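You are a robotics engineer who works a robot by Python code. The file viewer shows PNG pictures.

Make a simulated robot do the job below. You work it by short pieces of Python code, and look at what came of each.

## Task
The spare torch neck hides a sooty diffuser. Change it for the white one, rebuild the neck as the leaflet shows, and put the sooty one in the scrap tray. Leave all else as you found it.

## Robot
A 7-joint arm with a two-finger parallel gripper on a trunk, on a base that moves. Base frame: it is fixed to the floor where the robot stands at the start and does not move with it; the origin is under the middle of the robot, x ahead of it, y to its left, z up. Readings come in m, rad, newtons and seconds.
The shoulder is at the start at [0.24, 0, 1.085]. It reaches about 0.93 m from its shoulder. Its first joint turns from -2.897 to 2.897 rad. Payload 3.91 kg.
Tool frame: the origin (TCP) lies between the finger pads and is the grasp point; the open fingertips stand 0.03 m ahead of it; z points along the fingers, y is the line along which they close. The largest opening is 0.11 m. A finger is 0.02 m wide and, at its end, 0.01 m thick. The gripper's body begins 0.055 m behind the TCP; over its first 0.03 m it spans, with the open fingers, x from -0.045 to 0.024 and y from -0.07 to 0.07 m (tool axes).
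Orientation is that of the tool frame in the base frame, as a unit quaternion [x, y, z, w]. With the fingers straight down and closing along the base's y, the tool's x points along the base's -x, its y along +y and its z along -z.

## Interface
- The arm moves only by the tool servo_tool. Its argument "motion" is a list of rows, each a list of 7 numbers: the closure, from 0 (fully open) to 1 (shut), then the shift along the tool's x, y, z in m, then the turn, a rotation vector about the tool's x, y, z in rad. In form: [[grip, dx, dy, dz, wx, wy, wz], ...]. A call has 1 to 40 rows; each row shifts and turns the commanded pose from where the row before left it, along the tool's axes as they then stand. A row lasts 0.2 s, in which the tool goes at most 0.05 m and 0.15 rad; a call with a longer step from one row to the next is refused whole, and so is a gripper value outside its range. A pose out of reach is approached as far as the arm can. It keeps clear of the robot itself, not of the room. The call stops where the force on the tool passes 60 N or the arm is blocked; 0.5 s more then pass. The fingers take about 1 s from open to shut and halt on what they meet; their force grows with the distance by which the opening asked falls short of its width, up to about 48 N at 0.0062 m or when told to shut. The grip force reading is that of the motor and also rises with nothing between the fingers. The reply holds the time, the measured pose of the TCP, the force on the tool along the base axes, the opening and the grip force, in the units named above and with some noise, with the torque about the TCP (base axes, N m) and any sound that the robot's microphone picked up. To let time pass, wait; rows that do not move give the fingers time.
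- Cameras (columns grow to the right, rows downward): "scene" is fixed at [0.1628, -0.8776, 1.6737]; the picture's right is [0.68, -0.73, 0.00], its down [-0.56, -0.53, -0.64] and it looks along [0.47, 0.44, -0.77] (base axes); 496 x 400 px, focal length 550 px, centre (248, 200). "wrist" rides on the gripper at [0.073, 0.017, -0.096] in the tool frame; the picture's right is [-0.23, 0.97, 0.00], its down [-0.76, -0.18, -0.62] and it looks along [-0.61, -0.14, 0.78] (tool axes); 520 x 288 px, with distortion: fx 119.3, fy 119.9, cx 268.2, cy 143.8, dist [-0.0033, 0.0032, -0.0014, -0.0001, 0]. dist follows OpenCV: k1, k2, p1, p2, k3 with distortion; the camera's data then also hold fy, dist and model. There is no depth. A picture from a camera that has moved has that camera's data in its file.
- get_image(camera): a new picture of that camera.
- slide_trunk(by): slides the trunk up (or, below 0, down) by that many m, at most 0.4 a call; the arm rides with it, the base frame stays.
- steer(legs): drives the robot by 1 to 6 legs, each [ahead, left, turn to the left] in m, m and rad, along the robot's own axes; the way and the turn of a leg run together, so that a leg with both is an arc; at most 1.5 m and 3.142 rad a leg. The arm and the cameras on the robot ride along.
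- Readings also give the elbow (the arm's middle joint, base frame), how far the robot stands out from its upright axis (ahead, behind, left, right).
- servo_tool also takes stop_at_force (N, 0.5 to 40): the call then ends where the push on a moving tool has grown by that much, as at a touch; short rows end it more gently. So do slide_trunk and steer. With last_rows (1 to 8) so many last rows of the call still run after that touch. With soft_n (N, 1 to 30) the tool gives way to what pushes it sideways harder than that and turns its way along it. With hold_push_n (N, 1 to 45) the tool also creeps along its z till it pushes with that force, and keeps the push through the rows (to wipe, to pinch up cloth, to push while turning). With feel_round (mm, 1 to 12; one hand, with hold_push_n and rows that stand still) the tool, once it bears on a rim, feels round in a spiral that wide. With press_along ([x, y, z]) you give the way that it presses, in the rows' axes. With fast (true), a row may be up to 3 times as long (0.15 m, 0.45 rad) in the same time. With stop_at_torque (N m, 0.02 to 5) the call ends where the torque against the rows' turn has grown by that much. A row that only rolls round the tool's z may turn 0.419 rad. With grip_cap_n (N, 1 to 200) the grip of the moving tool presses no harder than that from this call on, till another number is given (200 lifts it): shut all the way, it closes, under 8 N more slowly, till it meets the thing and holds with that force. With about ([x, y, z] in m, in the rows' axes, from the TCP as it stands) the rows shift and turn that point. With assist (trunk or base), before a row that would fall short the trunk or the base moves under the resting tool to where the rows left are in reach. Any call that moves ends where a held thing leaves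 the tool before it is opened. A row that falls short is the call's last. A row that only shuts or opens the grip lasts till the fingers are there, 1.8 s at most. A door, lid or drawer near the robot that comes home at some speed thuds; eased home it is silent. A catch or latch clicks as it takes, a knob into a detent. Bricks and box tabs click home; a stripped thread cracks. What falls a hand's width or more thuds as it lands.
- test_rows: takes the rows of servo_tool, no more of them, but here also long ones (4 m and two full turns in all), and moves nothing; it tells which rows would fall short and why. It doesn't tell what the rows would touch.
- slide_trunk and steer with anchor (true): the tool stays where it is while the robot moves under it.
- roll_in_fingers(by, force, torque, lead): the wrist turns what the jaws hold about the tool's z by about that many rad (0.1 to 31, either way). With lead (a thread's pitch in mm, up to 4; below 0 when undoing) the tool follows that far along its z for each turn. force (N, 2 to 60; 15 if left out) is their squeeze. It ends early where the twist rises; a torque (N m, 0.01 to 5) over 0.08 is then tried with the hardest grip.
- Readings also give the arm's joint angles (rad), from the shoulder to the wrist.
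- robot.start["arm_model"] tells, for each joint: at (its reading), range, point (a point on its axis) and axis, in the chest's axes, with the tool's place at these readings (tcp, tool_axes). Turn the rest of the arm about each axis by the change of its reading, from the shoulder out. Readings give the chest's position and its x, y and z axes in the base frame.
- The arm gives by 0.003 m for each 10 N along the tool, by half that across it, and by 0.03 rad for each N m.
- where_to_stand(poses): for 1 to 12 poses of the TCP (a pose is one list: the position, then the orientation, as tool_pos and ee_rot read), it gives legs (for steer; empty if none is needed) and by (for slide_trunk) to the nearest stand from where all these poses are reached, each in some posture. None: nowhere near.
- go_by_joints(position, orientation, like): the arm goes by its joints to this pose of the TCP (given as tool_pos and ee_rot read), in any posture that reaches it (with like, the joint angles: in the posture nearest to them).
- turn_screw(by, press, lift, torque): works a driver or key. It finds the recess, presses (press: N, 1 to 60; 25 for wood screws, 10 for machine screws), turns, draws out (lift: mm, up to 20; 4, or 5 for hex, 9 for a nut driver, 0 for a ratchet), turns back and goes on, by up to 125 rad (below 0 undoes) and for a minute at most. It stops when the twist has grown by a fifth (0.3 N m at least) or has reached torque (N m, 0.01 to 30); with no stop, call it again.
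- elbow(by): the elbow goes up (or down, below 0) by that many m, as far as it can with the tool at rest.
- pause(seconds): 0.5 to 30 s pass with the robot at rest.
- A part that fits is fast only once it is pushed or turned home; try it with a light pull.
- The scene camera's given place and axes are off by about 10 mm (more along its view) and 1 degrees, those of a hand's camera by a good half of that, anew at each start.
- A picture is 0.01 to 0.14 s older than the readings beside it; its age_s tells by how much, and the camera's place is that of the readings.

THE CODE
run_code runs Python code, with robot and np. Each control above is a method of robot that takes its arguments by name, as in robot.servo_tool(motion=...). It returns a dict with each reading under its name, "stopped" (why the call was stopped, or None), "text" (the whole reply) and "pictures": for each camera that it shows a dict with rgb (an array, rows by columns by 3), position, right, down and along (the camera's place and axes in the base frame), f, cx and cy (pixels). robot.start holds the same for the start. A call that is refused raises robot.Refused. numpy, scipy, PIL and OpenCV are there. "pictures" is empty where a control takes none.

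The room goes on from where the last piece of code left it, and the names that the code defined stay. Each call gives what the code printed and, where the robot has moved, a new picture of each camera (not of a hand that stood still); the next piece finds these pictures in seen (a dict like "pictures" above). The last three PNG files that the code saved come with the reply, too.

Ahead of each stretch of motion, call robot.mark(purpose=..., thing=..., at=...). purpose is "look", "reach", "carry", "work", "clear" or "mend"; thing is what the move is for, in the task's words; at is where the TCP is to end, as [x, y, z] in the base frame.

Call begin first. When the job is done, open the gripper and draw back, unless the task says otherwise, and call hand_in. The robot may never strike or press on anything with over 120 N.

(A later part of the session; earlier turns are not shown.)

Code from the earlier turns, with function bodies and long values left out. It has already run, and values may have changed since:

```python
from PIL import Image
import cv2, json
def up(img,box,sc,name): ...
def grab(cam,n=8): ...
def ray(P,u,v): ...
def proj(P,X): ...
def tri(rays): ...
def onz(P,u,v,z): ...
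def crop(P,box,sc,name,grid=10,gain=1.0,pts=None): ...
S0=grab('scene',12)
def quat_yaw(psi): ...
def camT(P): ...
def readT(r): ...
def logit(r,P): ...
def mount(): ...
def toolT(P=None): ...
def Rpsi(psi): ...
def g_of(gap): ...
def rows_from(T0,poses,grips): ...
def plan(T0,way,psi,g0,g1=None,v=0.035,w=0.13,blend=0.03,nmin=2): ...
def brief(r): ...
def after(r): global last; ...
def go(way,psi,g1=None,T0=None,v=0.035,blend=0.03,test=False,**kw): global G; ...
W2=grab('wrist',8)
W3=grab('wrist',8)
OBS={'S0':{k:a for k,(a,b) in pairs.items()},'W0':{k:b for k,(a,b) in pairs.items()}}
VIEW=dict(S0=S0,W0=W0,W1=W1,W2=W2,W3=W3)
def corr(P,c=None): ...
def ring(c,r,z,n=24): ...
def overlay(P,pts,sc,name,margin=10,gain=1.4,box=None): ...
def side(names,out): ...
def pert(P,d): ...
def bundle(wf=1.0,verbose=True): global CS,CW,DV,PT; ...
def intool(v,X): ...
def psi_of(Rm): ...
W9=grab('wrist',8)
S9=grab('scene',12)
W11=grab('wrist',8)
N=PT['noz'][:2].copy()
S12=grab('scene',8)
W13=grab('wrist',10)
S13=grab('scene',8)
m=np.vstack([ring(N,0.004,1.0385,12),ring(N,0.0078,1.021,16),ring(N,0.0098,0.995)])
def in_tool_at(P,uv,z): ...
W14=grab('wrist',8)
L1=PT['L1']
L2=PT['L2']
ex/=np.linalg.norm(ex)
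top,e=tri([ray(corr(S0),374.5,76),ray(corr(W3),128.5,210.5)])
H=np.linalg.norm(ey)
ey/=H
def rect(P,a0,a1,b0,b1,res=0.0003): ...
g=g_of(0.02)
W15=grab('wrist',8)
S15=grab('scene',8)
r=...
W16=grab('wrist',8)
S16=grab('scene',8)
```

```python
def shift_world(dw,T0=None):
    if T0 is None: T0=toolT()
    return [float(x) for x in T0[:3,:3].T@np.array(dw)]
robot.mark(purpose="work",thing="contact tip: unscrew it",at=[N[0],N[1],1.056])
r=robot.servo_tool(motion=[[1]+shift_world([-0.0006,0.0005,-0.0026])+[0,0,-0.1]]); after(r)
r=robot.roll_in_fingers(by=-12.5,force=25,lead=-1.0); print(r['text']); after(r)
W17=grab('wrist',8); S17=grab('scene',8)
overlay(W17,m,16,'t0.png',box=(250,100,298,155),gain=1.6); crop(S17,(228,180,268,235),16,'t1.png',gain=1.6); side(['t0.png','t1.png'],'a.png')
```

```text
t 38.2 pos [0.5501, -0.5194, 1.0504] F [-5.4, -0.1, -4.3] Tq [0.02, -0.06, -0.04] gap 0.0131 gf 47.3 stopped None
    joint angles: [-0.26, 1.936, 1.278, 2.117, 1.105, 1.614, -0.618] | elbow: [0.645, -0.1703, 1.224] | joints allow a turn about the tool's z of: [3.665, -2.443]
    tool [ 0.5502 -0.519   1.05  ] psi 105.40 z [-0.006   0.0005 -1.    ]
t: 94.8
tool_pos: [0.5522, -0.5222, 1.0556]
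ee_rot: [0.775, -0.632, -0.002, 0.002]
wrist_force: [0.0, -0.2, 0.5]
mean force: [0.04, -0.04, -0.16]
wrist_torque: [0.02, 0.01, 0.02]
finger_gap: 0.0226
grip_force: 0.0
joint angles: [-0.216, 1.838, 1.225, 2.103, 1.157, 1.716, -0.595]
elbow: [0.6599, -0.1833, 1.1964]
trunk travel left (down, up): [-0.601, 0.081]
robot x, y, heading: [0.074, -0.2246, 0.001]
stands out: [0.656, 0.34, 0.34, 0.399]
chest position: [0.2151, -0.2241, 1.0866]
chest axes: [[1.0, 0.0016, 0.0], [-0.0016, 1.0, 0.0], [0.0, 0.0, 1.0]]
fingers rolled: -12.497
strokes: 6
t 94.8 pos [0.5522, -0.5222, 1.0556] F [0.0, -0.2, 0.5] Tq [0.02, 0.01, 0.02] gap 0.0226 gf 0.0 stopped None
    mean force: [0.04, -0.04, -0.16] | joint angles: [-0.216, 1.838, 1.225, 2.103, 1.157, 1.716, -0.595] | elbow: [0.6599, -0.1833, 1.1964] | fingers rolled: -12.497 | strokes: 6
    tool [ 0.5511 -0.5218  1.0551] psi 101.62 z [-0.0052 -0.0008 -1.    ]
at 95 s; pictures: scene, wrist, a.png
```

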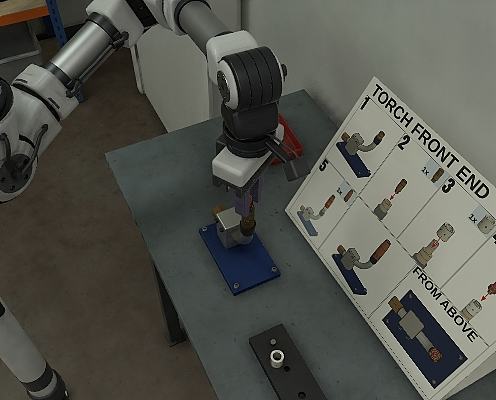

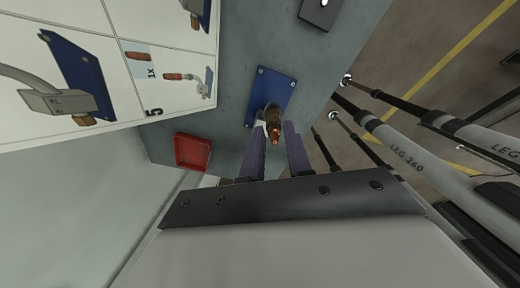

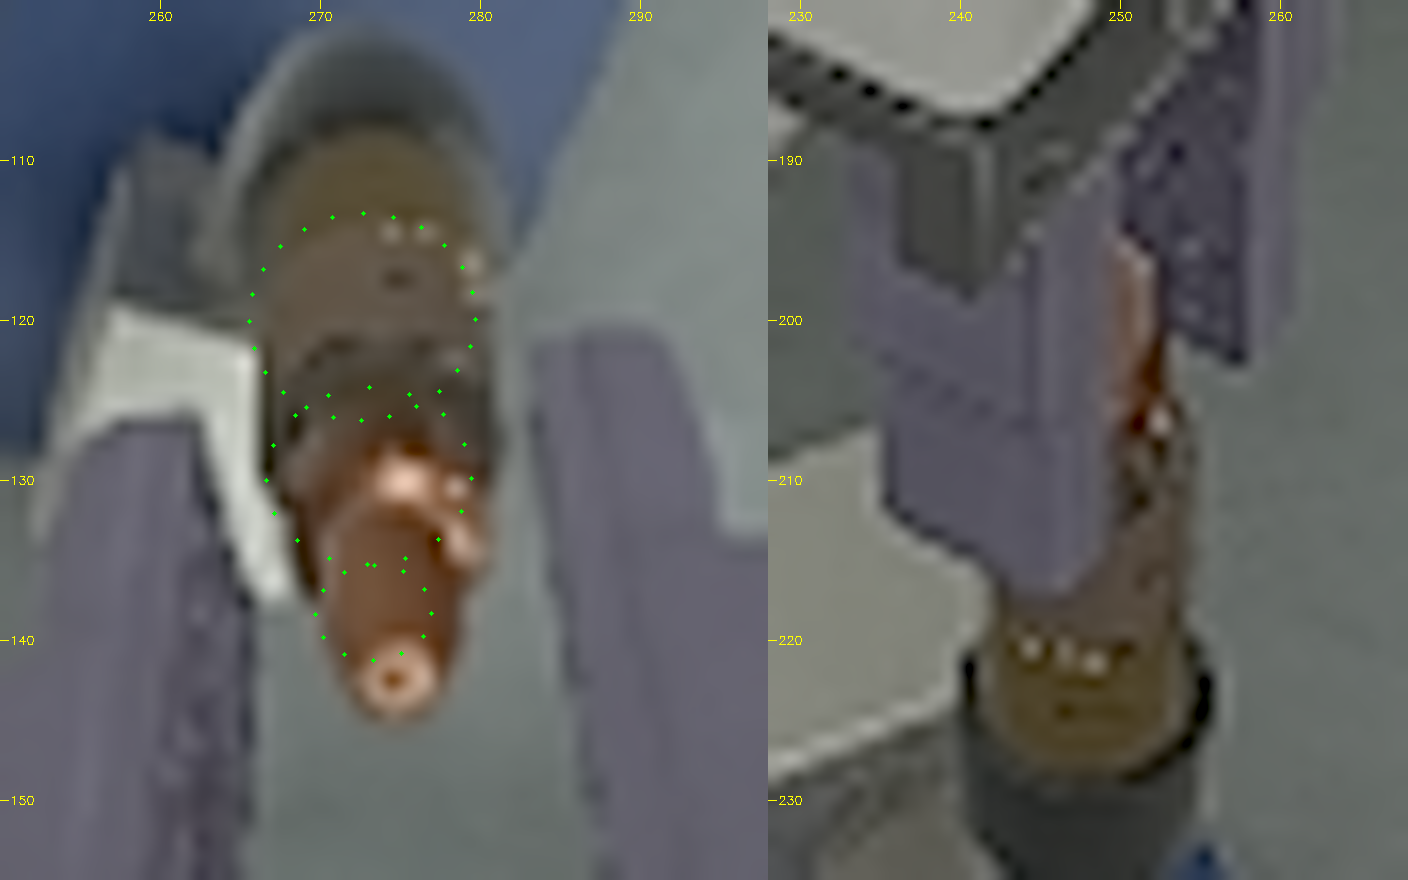

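```python
G=g_of(0.0226)
r=robot.servo_tool(motion=[[G,-0.002,0.0,0.0018,0,0,0]]); after(r)
r=robot.roll_in_fingers(by=-31,force=25,lead=-1.0); print(r['text']); after(r)
W18=grab('wrist',8); S18=grab('scene',8)
overlay(W18,m,16,'t0.png',box=(250,100,298,155),gain=1.6); crop(S18,(228,180,268,235),16,'t1.png',gain=1.6); side(['t0.png','t1.png'],'a.png')
```

```text
t 95.4 pos [0.5503, -0.5203, 1.053] F [-0.1, -0.4, -0.2] Tq [-0.02, 0.01, 0.03] gap 0.0226 gf 0.1 stopped None
    joint angles: [-0.22, 1.836, 1.225, 2.11, 1.159, 1.712, -0.599] | elbow: [0.6588, -0.1806, 1.1915] | joints allow a turn about the tool's z of: [3.665, -2.443]
    tool [ 0.5498 -0.5216  1.0534] psi 101.75 z [-0.0051 -0.0019 -1.    ]
t: 175.5
tool_pos: [0.5519, -0.5202, 1.058]
ee_rot: [-0.535, 0.845, 0.001, -0.001]
wrist_force: [0.2, -0.6, 0.2]
mean force: [-0.05, 0.75, 0.17]
wrist_torque: [0.02, 0.01, 0.0]
finger_gap: 0.0226
grip_force: 0.0
joint angles: [-0.206, 1.813, 1.206, 2.101, 1.168, 1.747, 0.04]
elbow: [0.6591, -0.1863, 1.1845]
trunk travel left (down, up): [-0.601, 0.081]
robot x, y, heading: [0.074, -0.2246, 0.001]
stands out: [0.658, 0.34, 0.34, 0.382]
chest position: [0.2151, -0.2241, 1.0869]
chest axes: [[1.0, 0.0016, 0.0], [-0.0016, 1.0, 0.0], [0.0, 0.0, 1.0]]
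fingers rolled: -16.092
strokes: 8
t 175.5 pos [0.5519, -0.5202, 1.058] F [0.2, -0.6, 0.2] Tq [0.02, 0.01, 0.0] gap 0.0226 gf 0.0 stopped None
    mean force: [-0.05, 0.75, 0.17] | joint angles: [-0.206, 1.813, 1.206, 2.101, 1.168, 1.747, 0.04] | elbow: [0.6591, -0.1863, 1.1845] | fingers rolled: -16.092 | strokes: 8
    tool [ 0.5518 -0.5215  1.0561] psi 64.64 z [-0.0039 -0.0008 -1.    ]
at 176 s; pictures: scene, wrist, a.png
```

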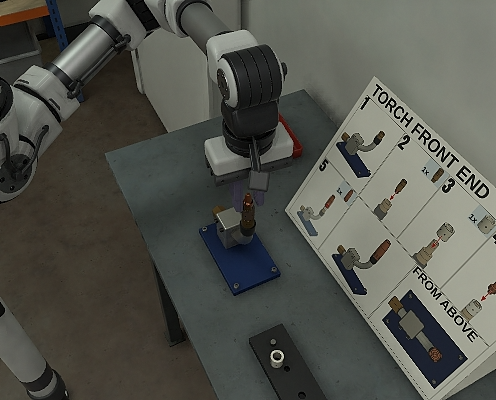

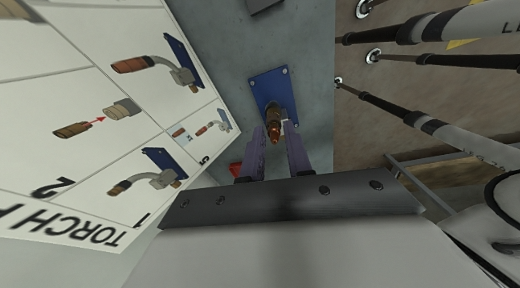

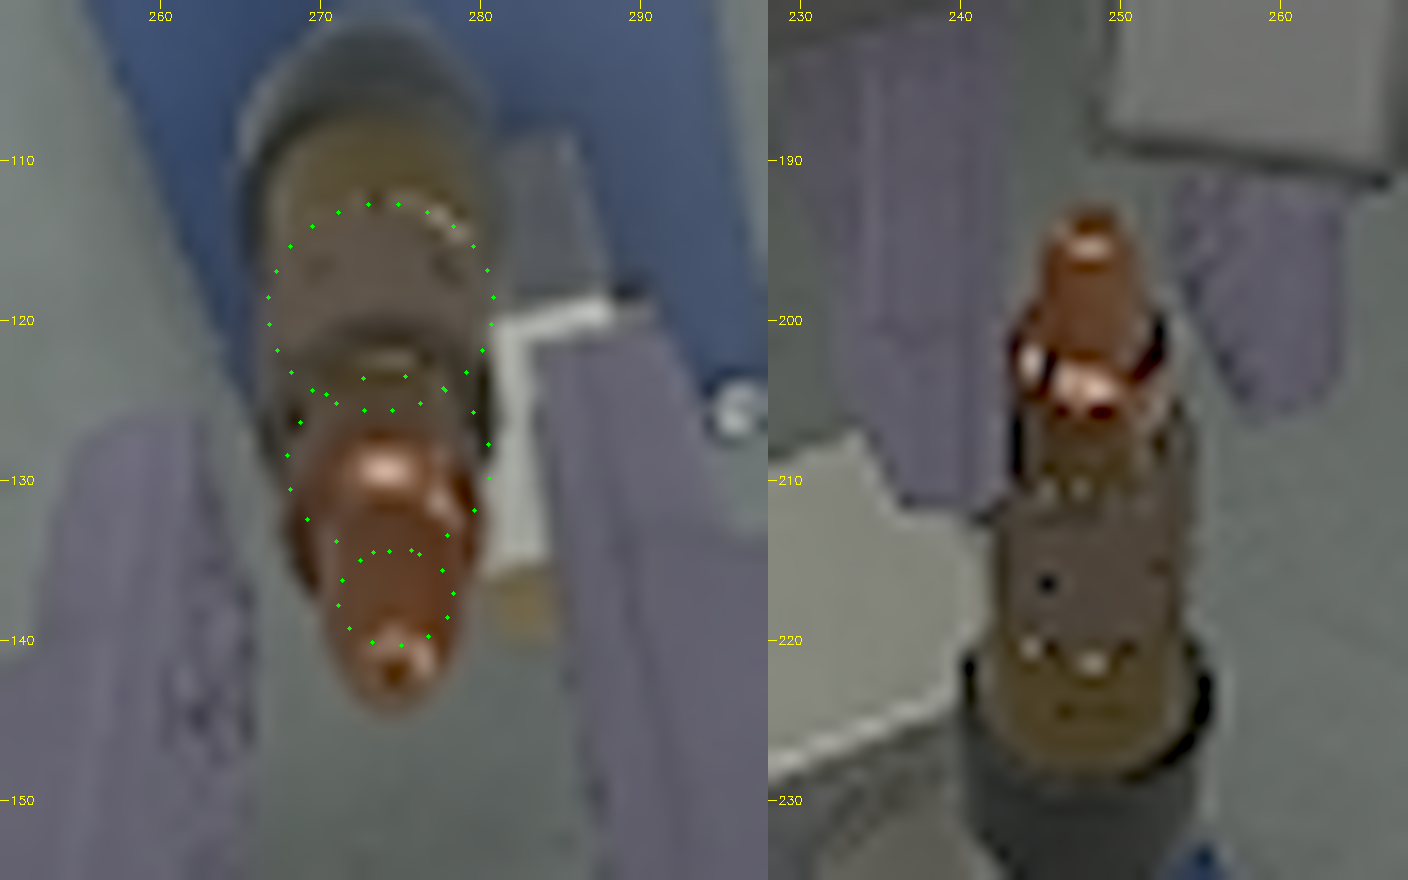

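```python
print(proj(corr(S18),np.array([[N[0],N[1],1.04],[N[0],N[1],1.05]])))
for nm,P in (('S12',S12),('S13',S13),('S18',S18)):
    a=P['f32'][189:212,246:250].mean(1); print(nm,np.round(a[:,0]-a[:,1]).astype(int)); print('   ',np.round(a[:,0]).astype(int))
r=robot.roll_in_fingers(by=-16,force=25,lead=-1.4); print(r['text']); after(r)
W19=grab('wrist',8); S19=grab('scene',8)
overlay(W19,m,16,'t0.png',box=(250,100,298,155),gain=1.6); crop(S19,(228,180,268,235),16,'t1.png',gain=1.6); side(['t0.png','t1.png'],'a.png')
```

```text
[[247.9924 197.918 ]
 [248.0231 193.5612]]
S12 [-5 -5 -5 -5 -4  0  7 18 26 28 24 21 20 20 20 21 29 35 30 21 15 11  7]
    [ 45  46  47  48  50  53  55  48  93  89  42  45  44  44  41  33  53 156  71  34  30  46  36]
S13 [-4 -4 -5 -5 -5 -1  5 14 21 24 24 24 24 24 23 23 26 29 26 20 15 11  8]
    [ 46  48  49  49  51  56  52  38  54  68  37  40  43  42  38  37  45 121  56  36  31  45  34]
S18 [-3 -4 -3  3 13 23 28 28 27 26 26 25 24 27 34 35 27 18 13 11  9  7  6]
    [ 42  51  52  54  44  55  93  51  55  54  52  51  48  50 112 134  43  34  33  36  30  36  32]
t: 242.1
tool_pos: [0.5525, -0.5218, 1.0614]
ee_rot: [0.924, 0.382, -0.001, 0.001]
wrist_force: [-0.4, -0.1, 0.3]
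mean force: [0.02, 0.2, 0.03]
wrist_torque: [-0.01, 0.0, 0.04]
finger_gap: 0.0226
grip_force: 0.1
joint angles: [-0.319, 2.166, 1.365, 2.098, 0.956, 1.431, -2.581]
elbow: [0.6027, -0.1655, 1.2945]
trunk travel left (down, up): [-0.602, 0.08]
robot x, y, heading: [0.074, -0.2246, 0.001]
stands out: [0.603, 0.34, 0.34, 0.354]
chest position: [0.216, -0.2245, 1.0878]
chest axes: [[1.0, 0.0016, 0.0], [-0.0016, 1.0, 0.0], [0.0, 0.0, 1.0]]
fingers rolled: -15.376
strokes: 7
t 242.1 pos [0.5525, -0.5218, 1.0614] F [-0.4, -0.1, 0.3] Tq [-0.01, 0.0, 0.04] gap 0.0226 gf 0.1 stopped None
    mean force: [0.02, 0.2, 0.03] | joint angles: [-0.319, 2.166, 1.365, 2.098, 0.956, 1.431, -2.581] | elbow: [0.6027, -0.1655, 1.2945] | fingers rolled: -15.376 | strokes: 7
    tool [ 0.5524 -0.523   1.0613] psi -134.99 z [-0.0029 -0.002  -1.    ]
at 242 s; pictures: scene, wrist, a.png
```

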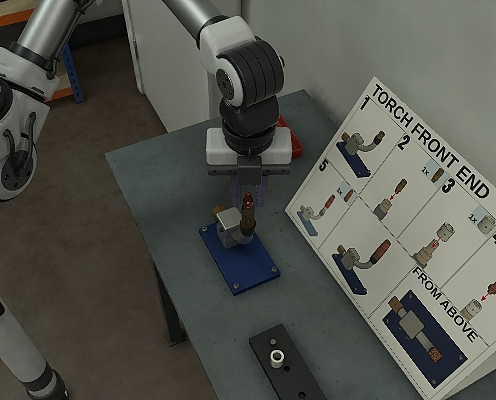

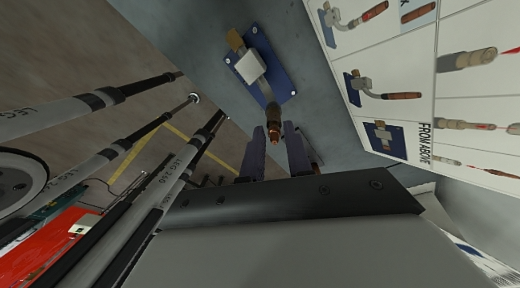

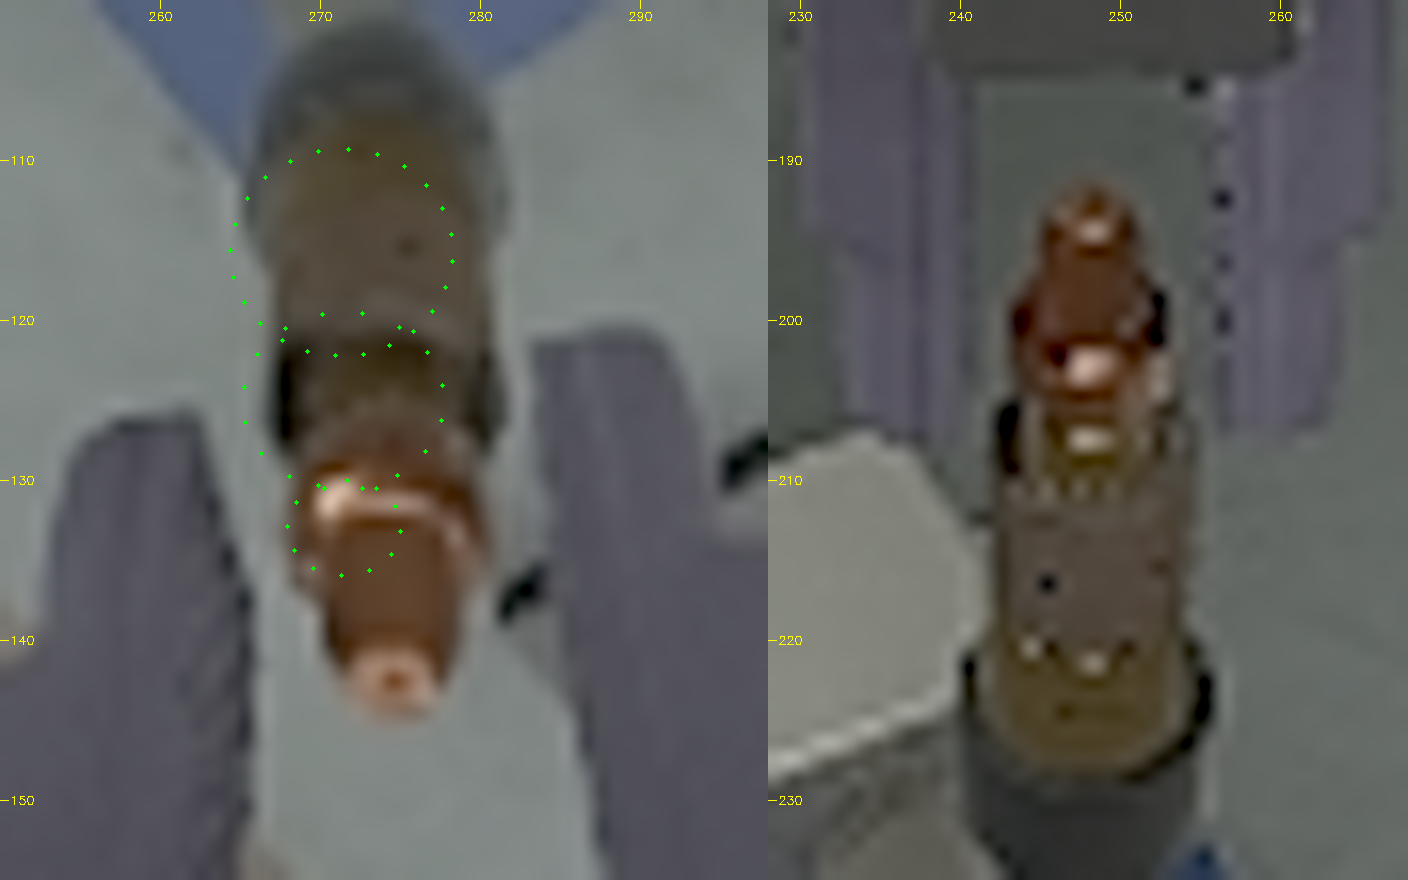

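```python
S19=grab('scene',30); W19=grab('wrist',30)
for i,P in enumerate([S9,S12,S18,S19]): crop(P,(238,188,259,232),18,f't{i}.png',gain=1.9,grid=5)
side([f't{i}.png' for i in range(4)],'a.png')
for i,P in enumerate([W13,W17,W18,W19]): crop(P,(263,104,284,148),18,f't{i}.png',gain=1.9,grid=5)
side([f't{i}.png' for i in range(4)],'b.png')
crop(W19,(215,15,305,115),10,'c.png',gain=1.3)
```

```text
at 242 s; pictures: a.png, b.png, c.png
```

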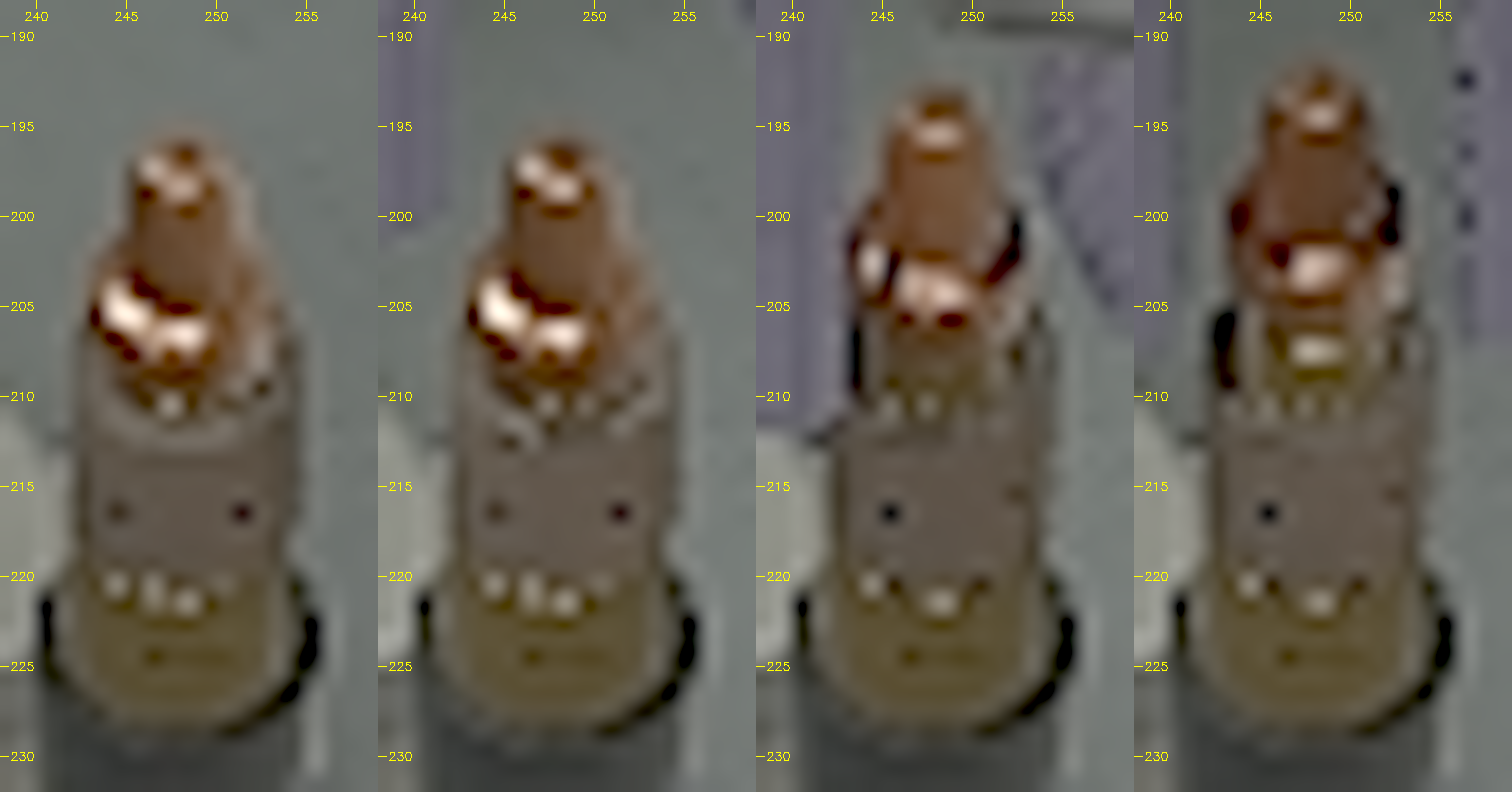

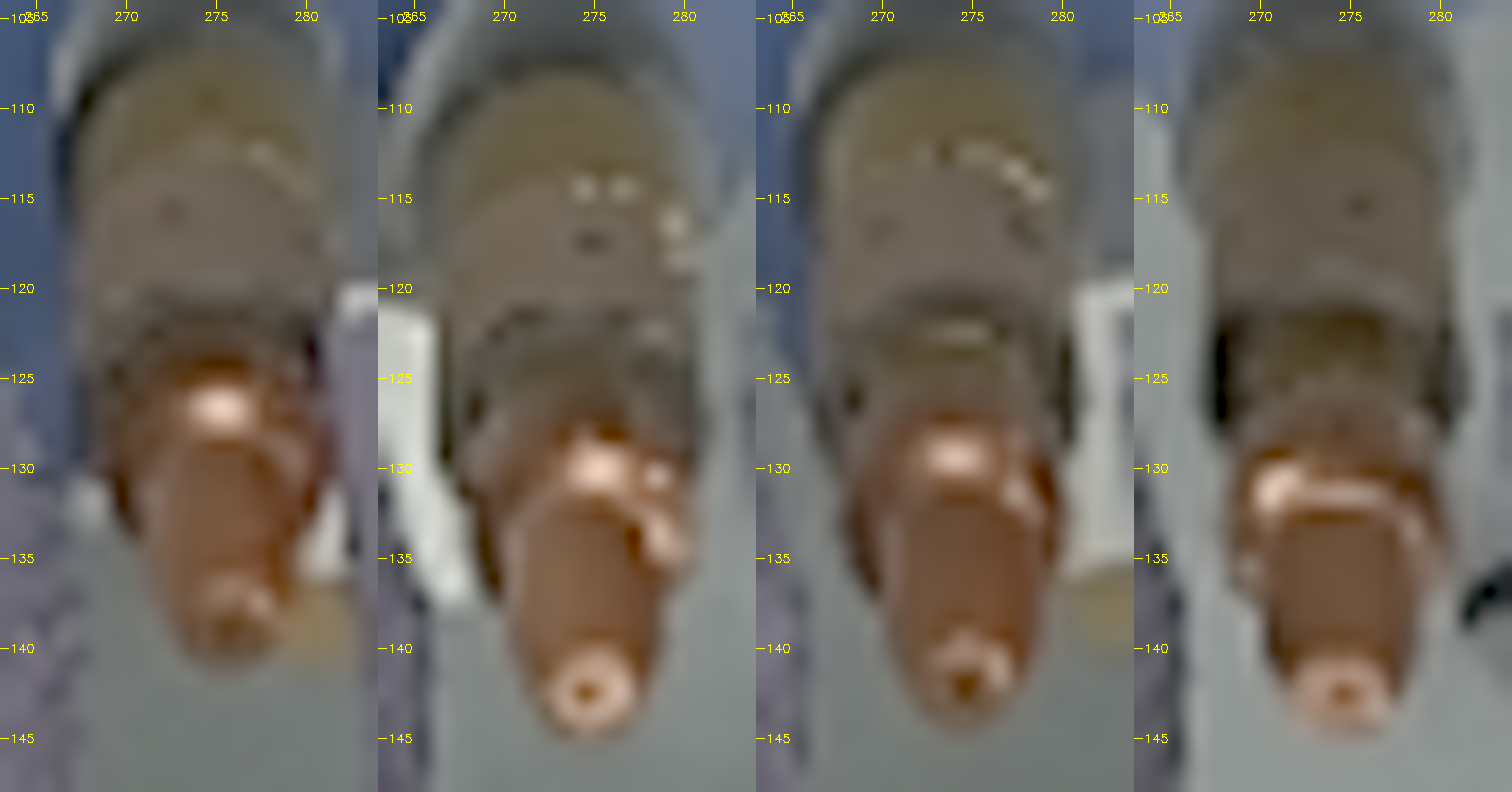

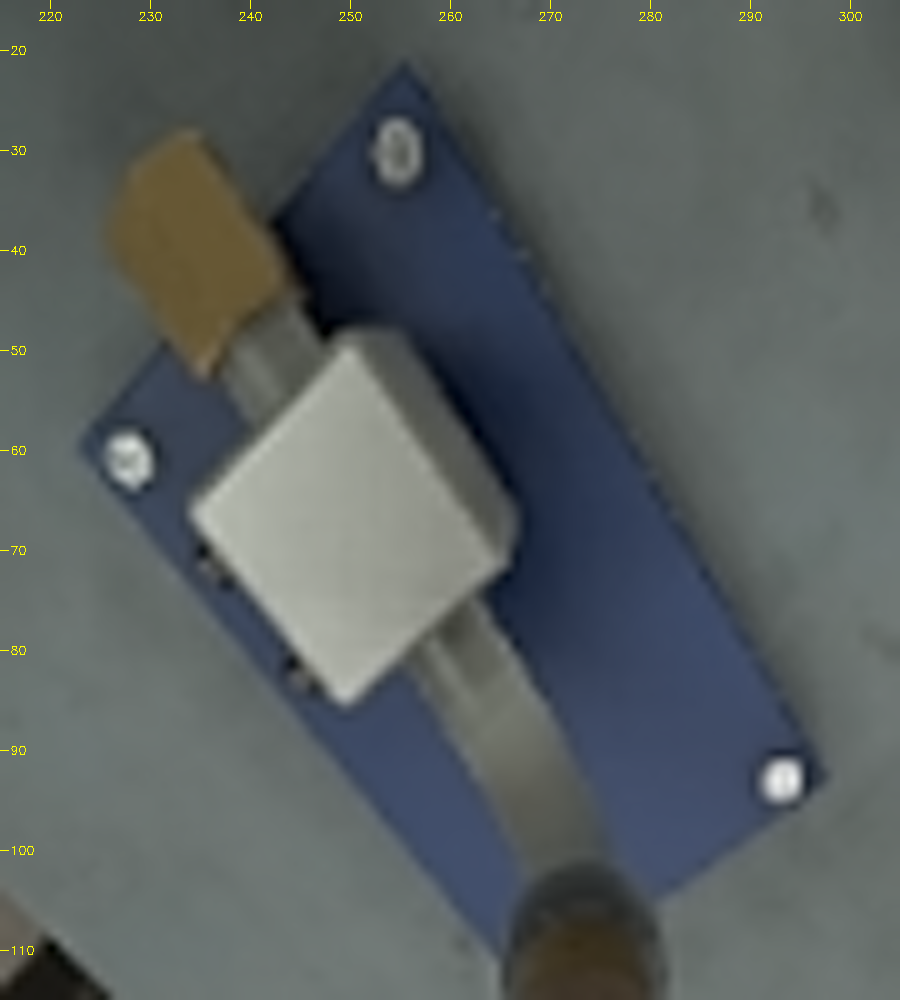

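```python
VIEW['W19']=W19
OBS['W19']=dict(boltD=(254.8,30.1),boltA=(228.0,60.9),boltC=(293.1,92.9),plateD=(255.5,20.8),plateA=(222.6,59.7),plateC=(298.0,92.7),blkC=(250.2,49.0),blkA=(233.6,66.0),blkB=(249.5,86.2),blkD=(265.8,70.8))
bundle()
Image.fromarray(np.hstack([rect(P,0.33,0.425,0.13,0.27,0.0002) for P in (W2,W19,S0)])).save('a.png')
Image.fromarray(np.hstack([rect(P,0.13,0.19,0.13,0.23,0.00012) for P in (W14,W19)]+[rect(W11,0.23,0.29,0.13,0.23,0.00012)])).save('b.png')
```

```text
CW [-0.0056 -0.0034  0.0027  0.0051 -0.0059 -0.0188] sd [0.0004 0.0004 0.0008 0.0024 0.0019 0.0019]
CS [ 0.008   0.0024  0.0066  0.0011 -0.0037 -0.012 ] sd [0.0027 0.0032 0.0023 0.0036 0.003  0.0024]
W0 [ 0.0002 -0.0003  0.0002 -0.0011 -0.0004  0.0001]
W1 [ 0.0002  0.     -0.0001  0.0001 -0.001  -0.0012]
W2 [-0.0001 -0.0003  0.0004  0.      0.0003  0.0002]
W3 [-0.0002 -0.0003 -0.0003 -0.0003  0.0003 -0.0004]
W4 [-0.0005  0.001   0.0005 -0.      0.0004  0.0008]
W11 [-0.0001 -0.001  -0.0002 -0.0008  0.0002  0.0002]
W9 [-0.0002  0.0007  0.0002  0.0003  0.0002  0.0012]
W10 [ 0.0003 -0.0002 -0.0004 -0.0003 -0.0002 -0.0002]
W19 [ 0.0002  0.0034 -0.0001  0.0005 -0.0001 -0.0007]
L1 [ 0.6927 -0.4833  0.8521] [0.0011 0.0009 0.002 ]
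L2 [ 0.5623 -0.8839  0.8508] [0.0016 0.0066 0.0051]
blkA [ 0.562  -0.435   0.9171] [0.0005 0.0007 0.0011]
blkB [ 0.5488 -0.4711  0.9183] [0.0005 0.0007 0.0012]
blkC [ 0.5966 -0.4482  0.9189] [0.0006 0.0007 0.0013]
blkD [ 0.5848 -0.4839  0.9181] [0.0005 0.0007 0.0016]
boltA [ 0.5517 -0.4134  0.8643] [0.0006 0.0007 0.0013]
boltB [ 0.5073 -0.5375  0.8634] [0.0005 0.0007 0.0012]
boltC [ 0.5751 -0.5619  0.8635] [0.0005 0.0007 0.0013]
boltD [ 0.6199 -0.4374  0.8619] [0.0006 0.0007 0.0018]
hA [ 0.4532 -0.6184  0.861 ] [0.0005 0.0008 0.0011]
hB [ 0.5089 -0.6387  0.8616] [0.0005 0.0007 0.0011]
hC [ 0.3895 -0.7963  0.8621] [0.0006 0.0008 0.0013]
hD [ 0.4449 -0.8162  0.8613] [0.0006 0.0007 0.0013]
hole1 [ 0.4568 -0.6947  0.862 ] [0.001  0.0012 0.0028]
hole2 [ 0.4419 -0.7369  0.8618] [0.0006 0.0009 0.0013]
noz [ 0.5516 -0.5207  1.0488] [0.0004 0.0006 0.0009]
peg [ 0.4727 -0.6521  0.8691] [0.0005 0.0008 0.0011]
plateA [ 0.5466 -0.4022  0.8574] [0.0006 0.0007 0.0013]
plateB [ 0.4961 -0.543   0.8563] [0.0005 0.0007 0.0012]
plateC [ 0.5801 -0.5731  0.8563] [0.0005 0.0007 0.0014]
plateD [ 0.6308 -0.4322  0.8579] [0.0007 0.0008 0.0027]
white [ 0.4545 -0.6755  0.8819] [0.0005 0.0008 0.0011]
rms 0.29990683662927525
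S0 blkA [-0.88 -0.12]
S0 blkB [-0.23  0.87]
W0 plateB [-0.1  -0.62]
W0 blkB [-1.03  0.15]
W1 blkC [-0.88 -0.3 ]
W0 (0.01, -0.055, 0.03) [ 0.25 -0.36]
W0 (-0.01, -0.055, 0.03) [0.21 0.71]
W0 (0.01, 0.055, 0.03) [0.18 0.33]
W0 (-0.01, 0.055, 0.03) [-0.52  0.04]
W3 (0.01, -0.02745, 0.03) [ 0.02 -0.09]
W3 (-0.01, -0.02745, 0.03) [0.22 0.45]
W3 (0.01, 0.02745, 0.03) [-0.32 -0.  ]
W4 (0.01, -0.01995, 0.03) [ 0.46 -0.46]
W4 (-0.01, -0.01995, 0.03) [0.61 0.17]
W4 (0.01, 0.01995, 0.03) [-0.72 -0.  ]
at 242 s; pictures: a.png, b.png
```

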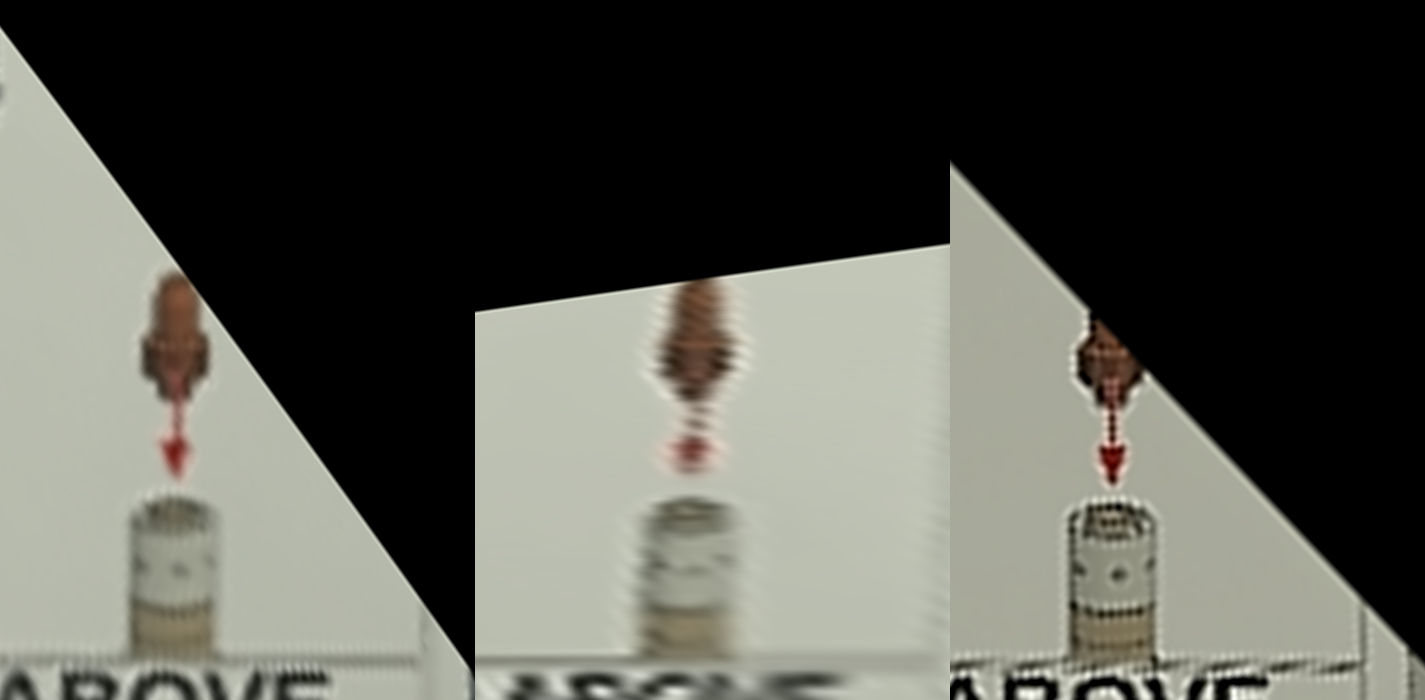

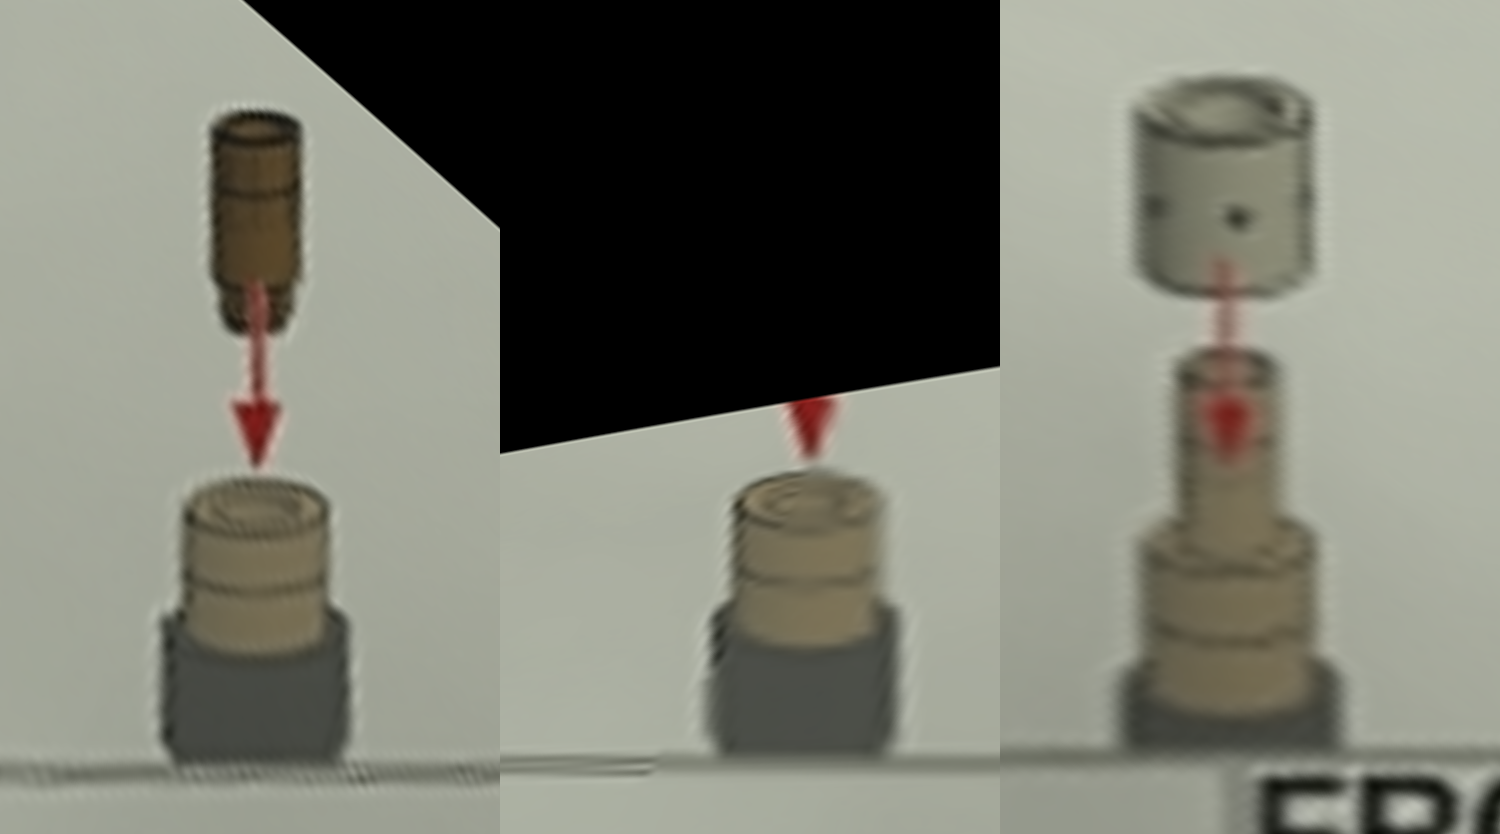

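```python
from scipy.optimize import brentq
N=PT['noz'][:2].copy()
def heights(P,vbase,feats,zb=0.997):
    C=corr(P); u=C['position'][:2]-N; u/=np.linalg.norm(u)
    pv=lambda r,z,s: proj(C,np.r_[N+u*(r+s),z])[0,1]
    s_=brentq(lambda s:pv(0.0098,zb,s)-vbase,-0.02,0.02)
    return round(s_,4),{k:round(brentq(lambda z:pv(r,z,s_)-v,0.95,1.09),4) for k,(r,v) in feats.items()}
print('W13',heights(W13,112.4,dict(inner=(0.0058,121.3),collarbot=(0.007,123.5),hl=(0.0058,126.6),hole=(0,139.3))))
print('W17',heights(W17,114.2,dict(inner=(0.0058,121.8),collarbot=(0.007,126.0),hl=(0.0058,130.1),hole=(0,142.4))))
print('W18',heights(W18,113.0,dict(inner=(0.0058,121.0),arc=(0.0055,122.3),collarbot=(0.007,125.3),hl=(0.0058,129.4),hole=(0,141.9))))
print('W19',heights(W19,112.2,dict(inner=(0.0058,121.2),collarbot=(0.007,125.5),hl=(0.0058,130.0),hole=(0,142.4))))
print('S9',heights(S9,221.0,dict(inner=(0.0058,210.7),collarbot=(0.007,209.5),hl=(0.0058,206.5),hole=(0,196.8))))
print('S19',heights(S19,221.0,dict(arc=(0.0055,207.5),collarbot=(0.007,205.5),hl=(0.0058,202.8),hole=(0,192.7))))
def hue(P,box,sc,name):
    x0,y0,x1,y1=box; a=P['f32'][y0:y1,x0:x1]+1
    h=(a[...,1]-a[...,2])/(a[...,0]-a[...,2]+3)   # brass high, copper low
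    img=np.clip(255*(a/255)**0.5,0,255); gry=img.mean(2,keepdims=True); img=np.clip(gry+(img-gry)*3.5,0,255).astype(np.uint8)
    Image.fromarray(cv2.resize(img,None,fx=sc,fy=sc,interpolation=cv2.INTER_NEAREST)).save(name)
for i,P in enumerate([S9,S13,S18,S19]): hue(P,(238,188,259,232),18,f't{i}.png')
side([f't{i}.png' for i in range(4)],'a.png')
for i,P in enumerate([W13,W17,W18,W19]): hue(P,(263,104,284,148),18,f't{i}.png')
side([f't{i}.png' for i in range(4)],'b.png')
```

```text
W13 (0.0008, {'inner': 1.0142, 'collarbot': 1.0219, 'hl': 1.027, 'hole': 1.0435})
W17 (-0.0008, {'inner': 1.0107, 'collarbot': 1.0233, 'hl': 1.0304, 'hole': 1.0456})
W18 (0.0, {'inner': 1.012, 'arc': 1.0148, 'collarbot': 1.0249, 'hl': 1.032, 'hole': 1.0475})
W19 (-0.0027, {'inner': 1.0153, 'collarbot': 1.0282, 'hl': 1.0363, 'hole': 1.0517})
S9 (-0.0001, {'inner': 1.0174, 'collarbot': 1.0217, 'hl': 1.0274, 'hole': 1.0431})
S19 (-0.0001, {'arc': 1.0247, 'collarbot': 1.0313, 'hl': 1.0362, 'hole': 1.0525})
code33:17: RuntimeWarning: divide by zero encountered in divide
  h=(a[...,1]-a[...,2])/(a[...,0]-a[...,2]+3)   # brass high, copper low
code33:17: RuntimeWarning: invalid value encountered in divide
  h=(a[...,1]-a[...,2])/(a[...,0]-a[...,2]+3)   # brass high, copper low
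at 242 s; pictures: a.png, b.png
```

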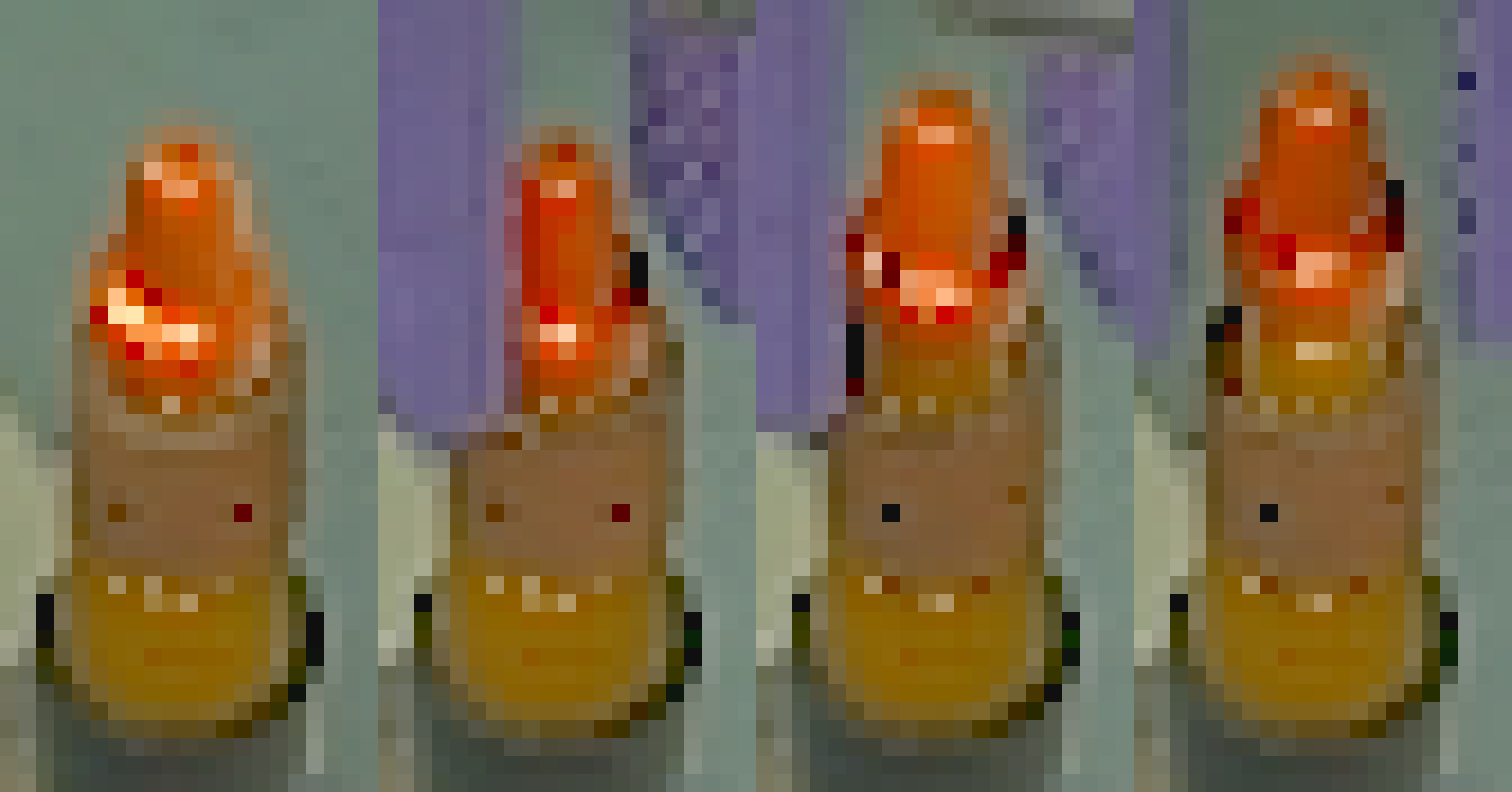

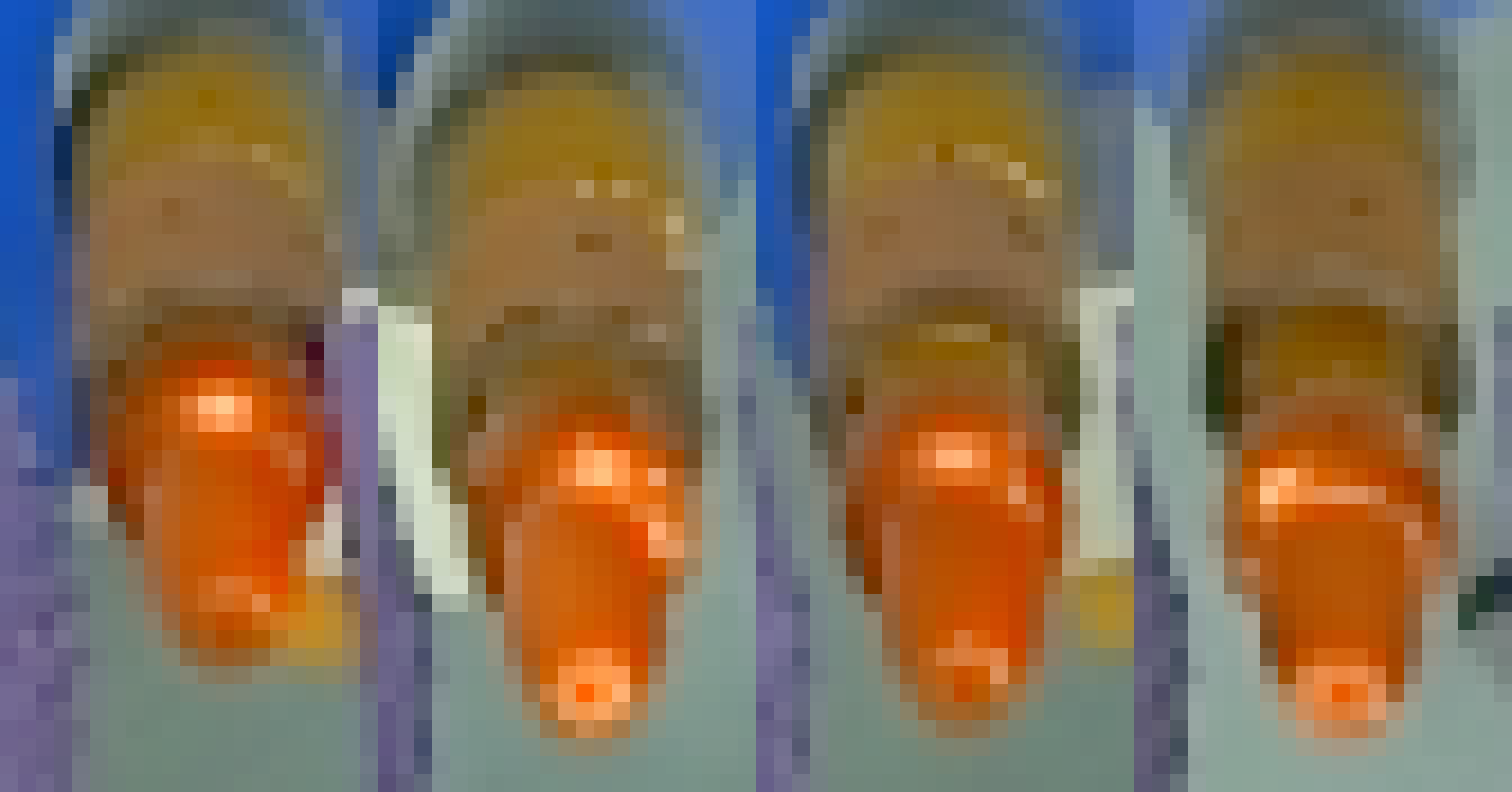

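```python
robot.mark(purpose="work",thing="contact tip: unscrew it",at=[N[0],N[1],1.063])
r=robot.roll_in_fingers(by=-9,force=25,lead=-1.25); print(r['text']); after(r)
W20=grab('wrist',12); S20=grab('scene',12)
crop(W20,(250,100,298,155),16,'t0.png',gain=1.7); crop(S20,(228,180,268,235),16,'t1.png',gain=1.7); side(['t0.png','t1.png'],'a.png')
```

```text
t: 283.8
tool_pos: [0.552, -0.5204, 1.0634]
ee_rot: [0.984, 0.18, -0.003, 0.003]
wrist_force: [-0.2, 0.2, -0.2]
mean force: [0.06, -0.16, -0.07]
wrist_torque: [-0.01, -0.01, 0.01]
finger_gap: 0.0226
grip_force: 0.1
joint angles: [-0.318, 2.15, 1.351, 2.094, 0.962, 1.447, -2.164]
elbow: [0.6086, -0.1631, 1.2917]
trunk travel left (down, up): [-0.602, 0.08]
robot x, y, heading: [0.074, -0.2246, 0.001]
stands out: [0.606, 0.34, 0.34, 0.358]
chest position: [0.2148, -0.2245, 1.0858]
chest axes: [[1.0, 0.0016, 0.0], [-0.0016, 1.0, 0.0], [0.0, 0.0, 1.0]]
fingers rolled: -9.006
strokes: 4
t 283.8 pos [0.552, -0.5204, 1.0634] F [-0.2, 0.2, -0.2] Tq [-0.01, -0.01, 0.01] gap 0.0226 gf 0.1 stopped None
    mean force: [0.06, -0.16, -0.07] | joint angles: [-0.318, 2.15, 1.351, 2.094, 0.962, 1.447, -2.164] | elbow: [0.6086, -0.1631, 1.2917] | fingers rolled: -9.006 | strokes: 4
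    tool [ 0.5518 -0.5212  1.0641] psi -159.31 z [-0.005  -0.0075 -1.    ]
at 284 s; pictures: scene, wrist, a.png
```

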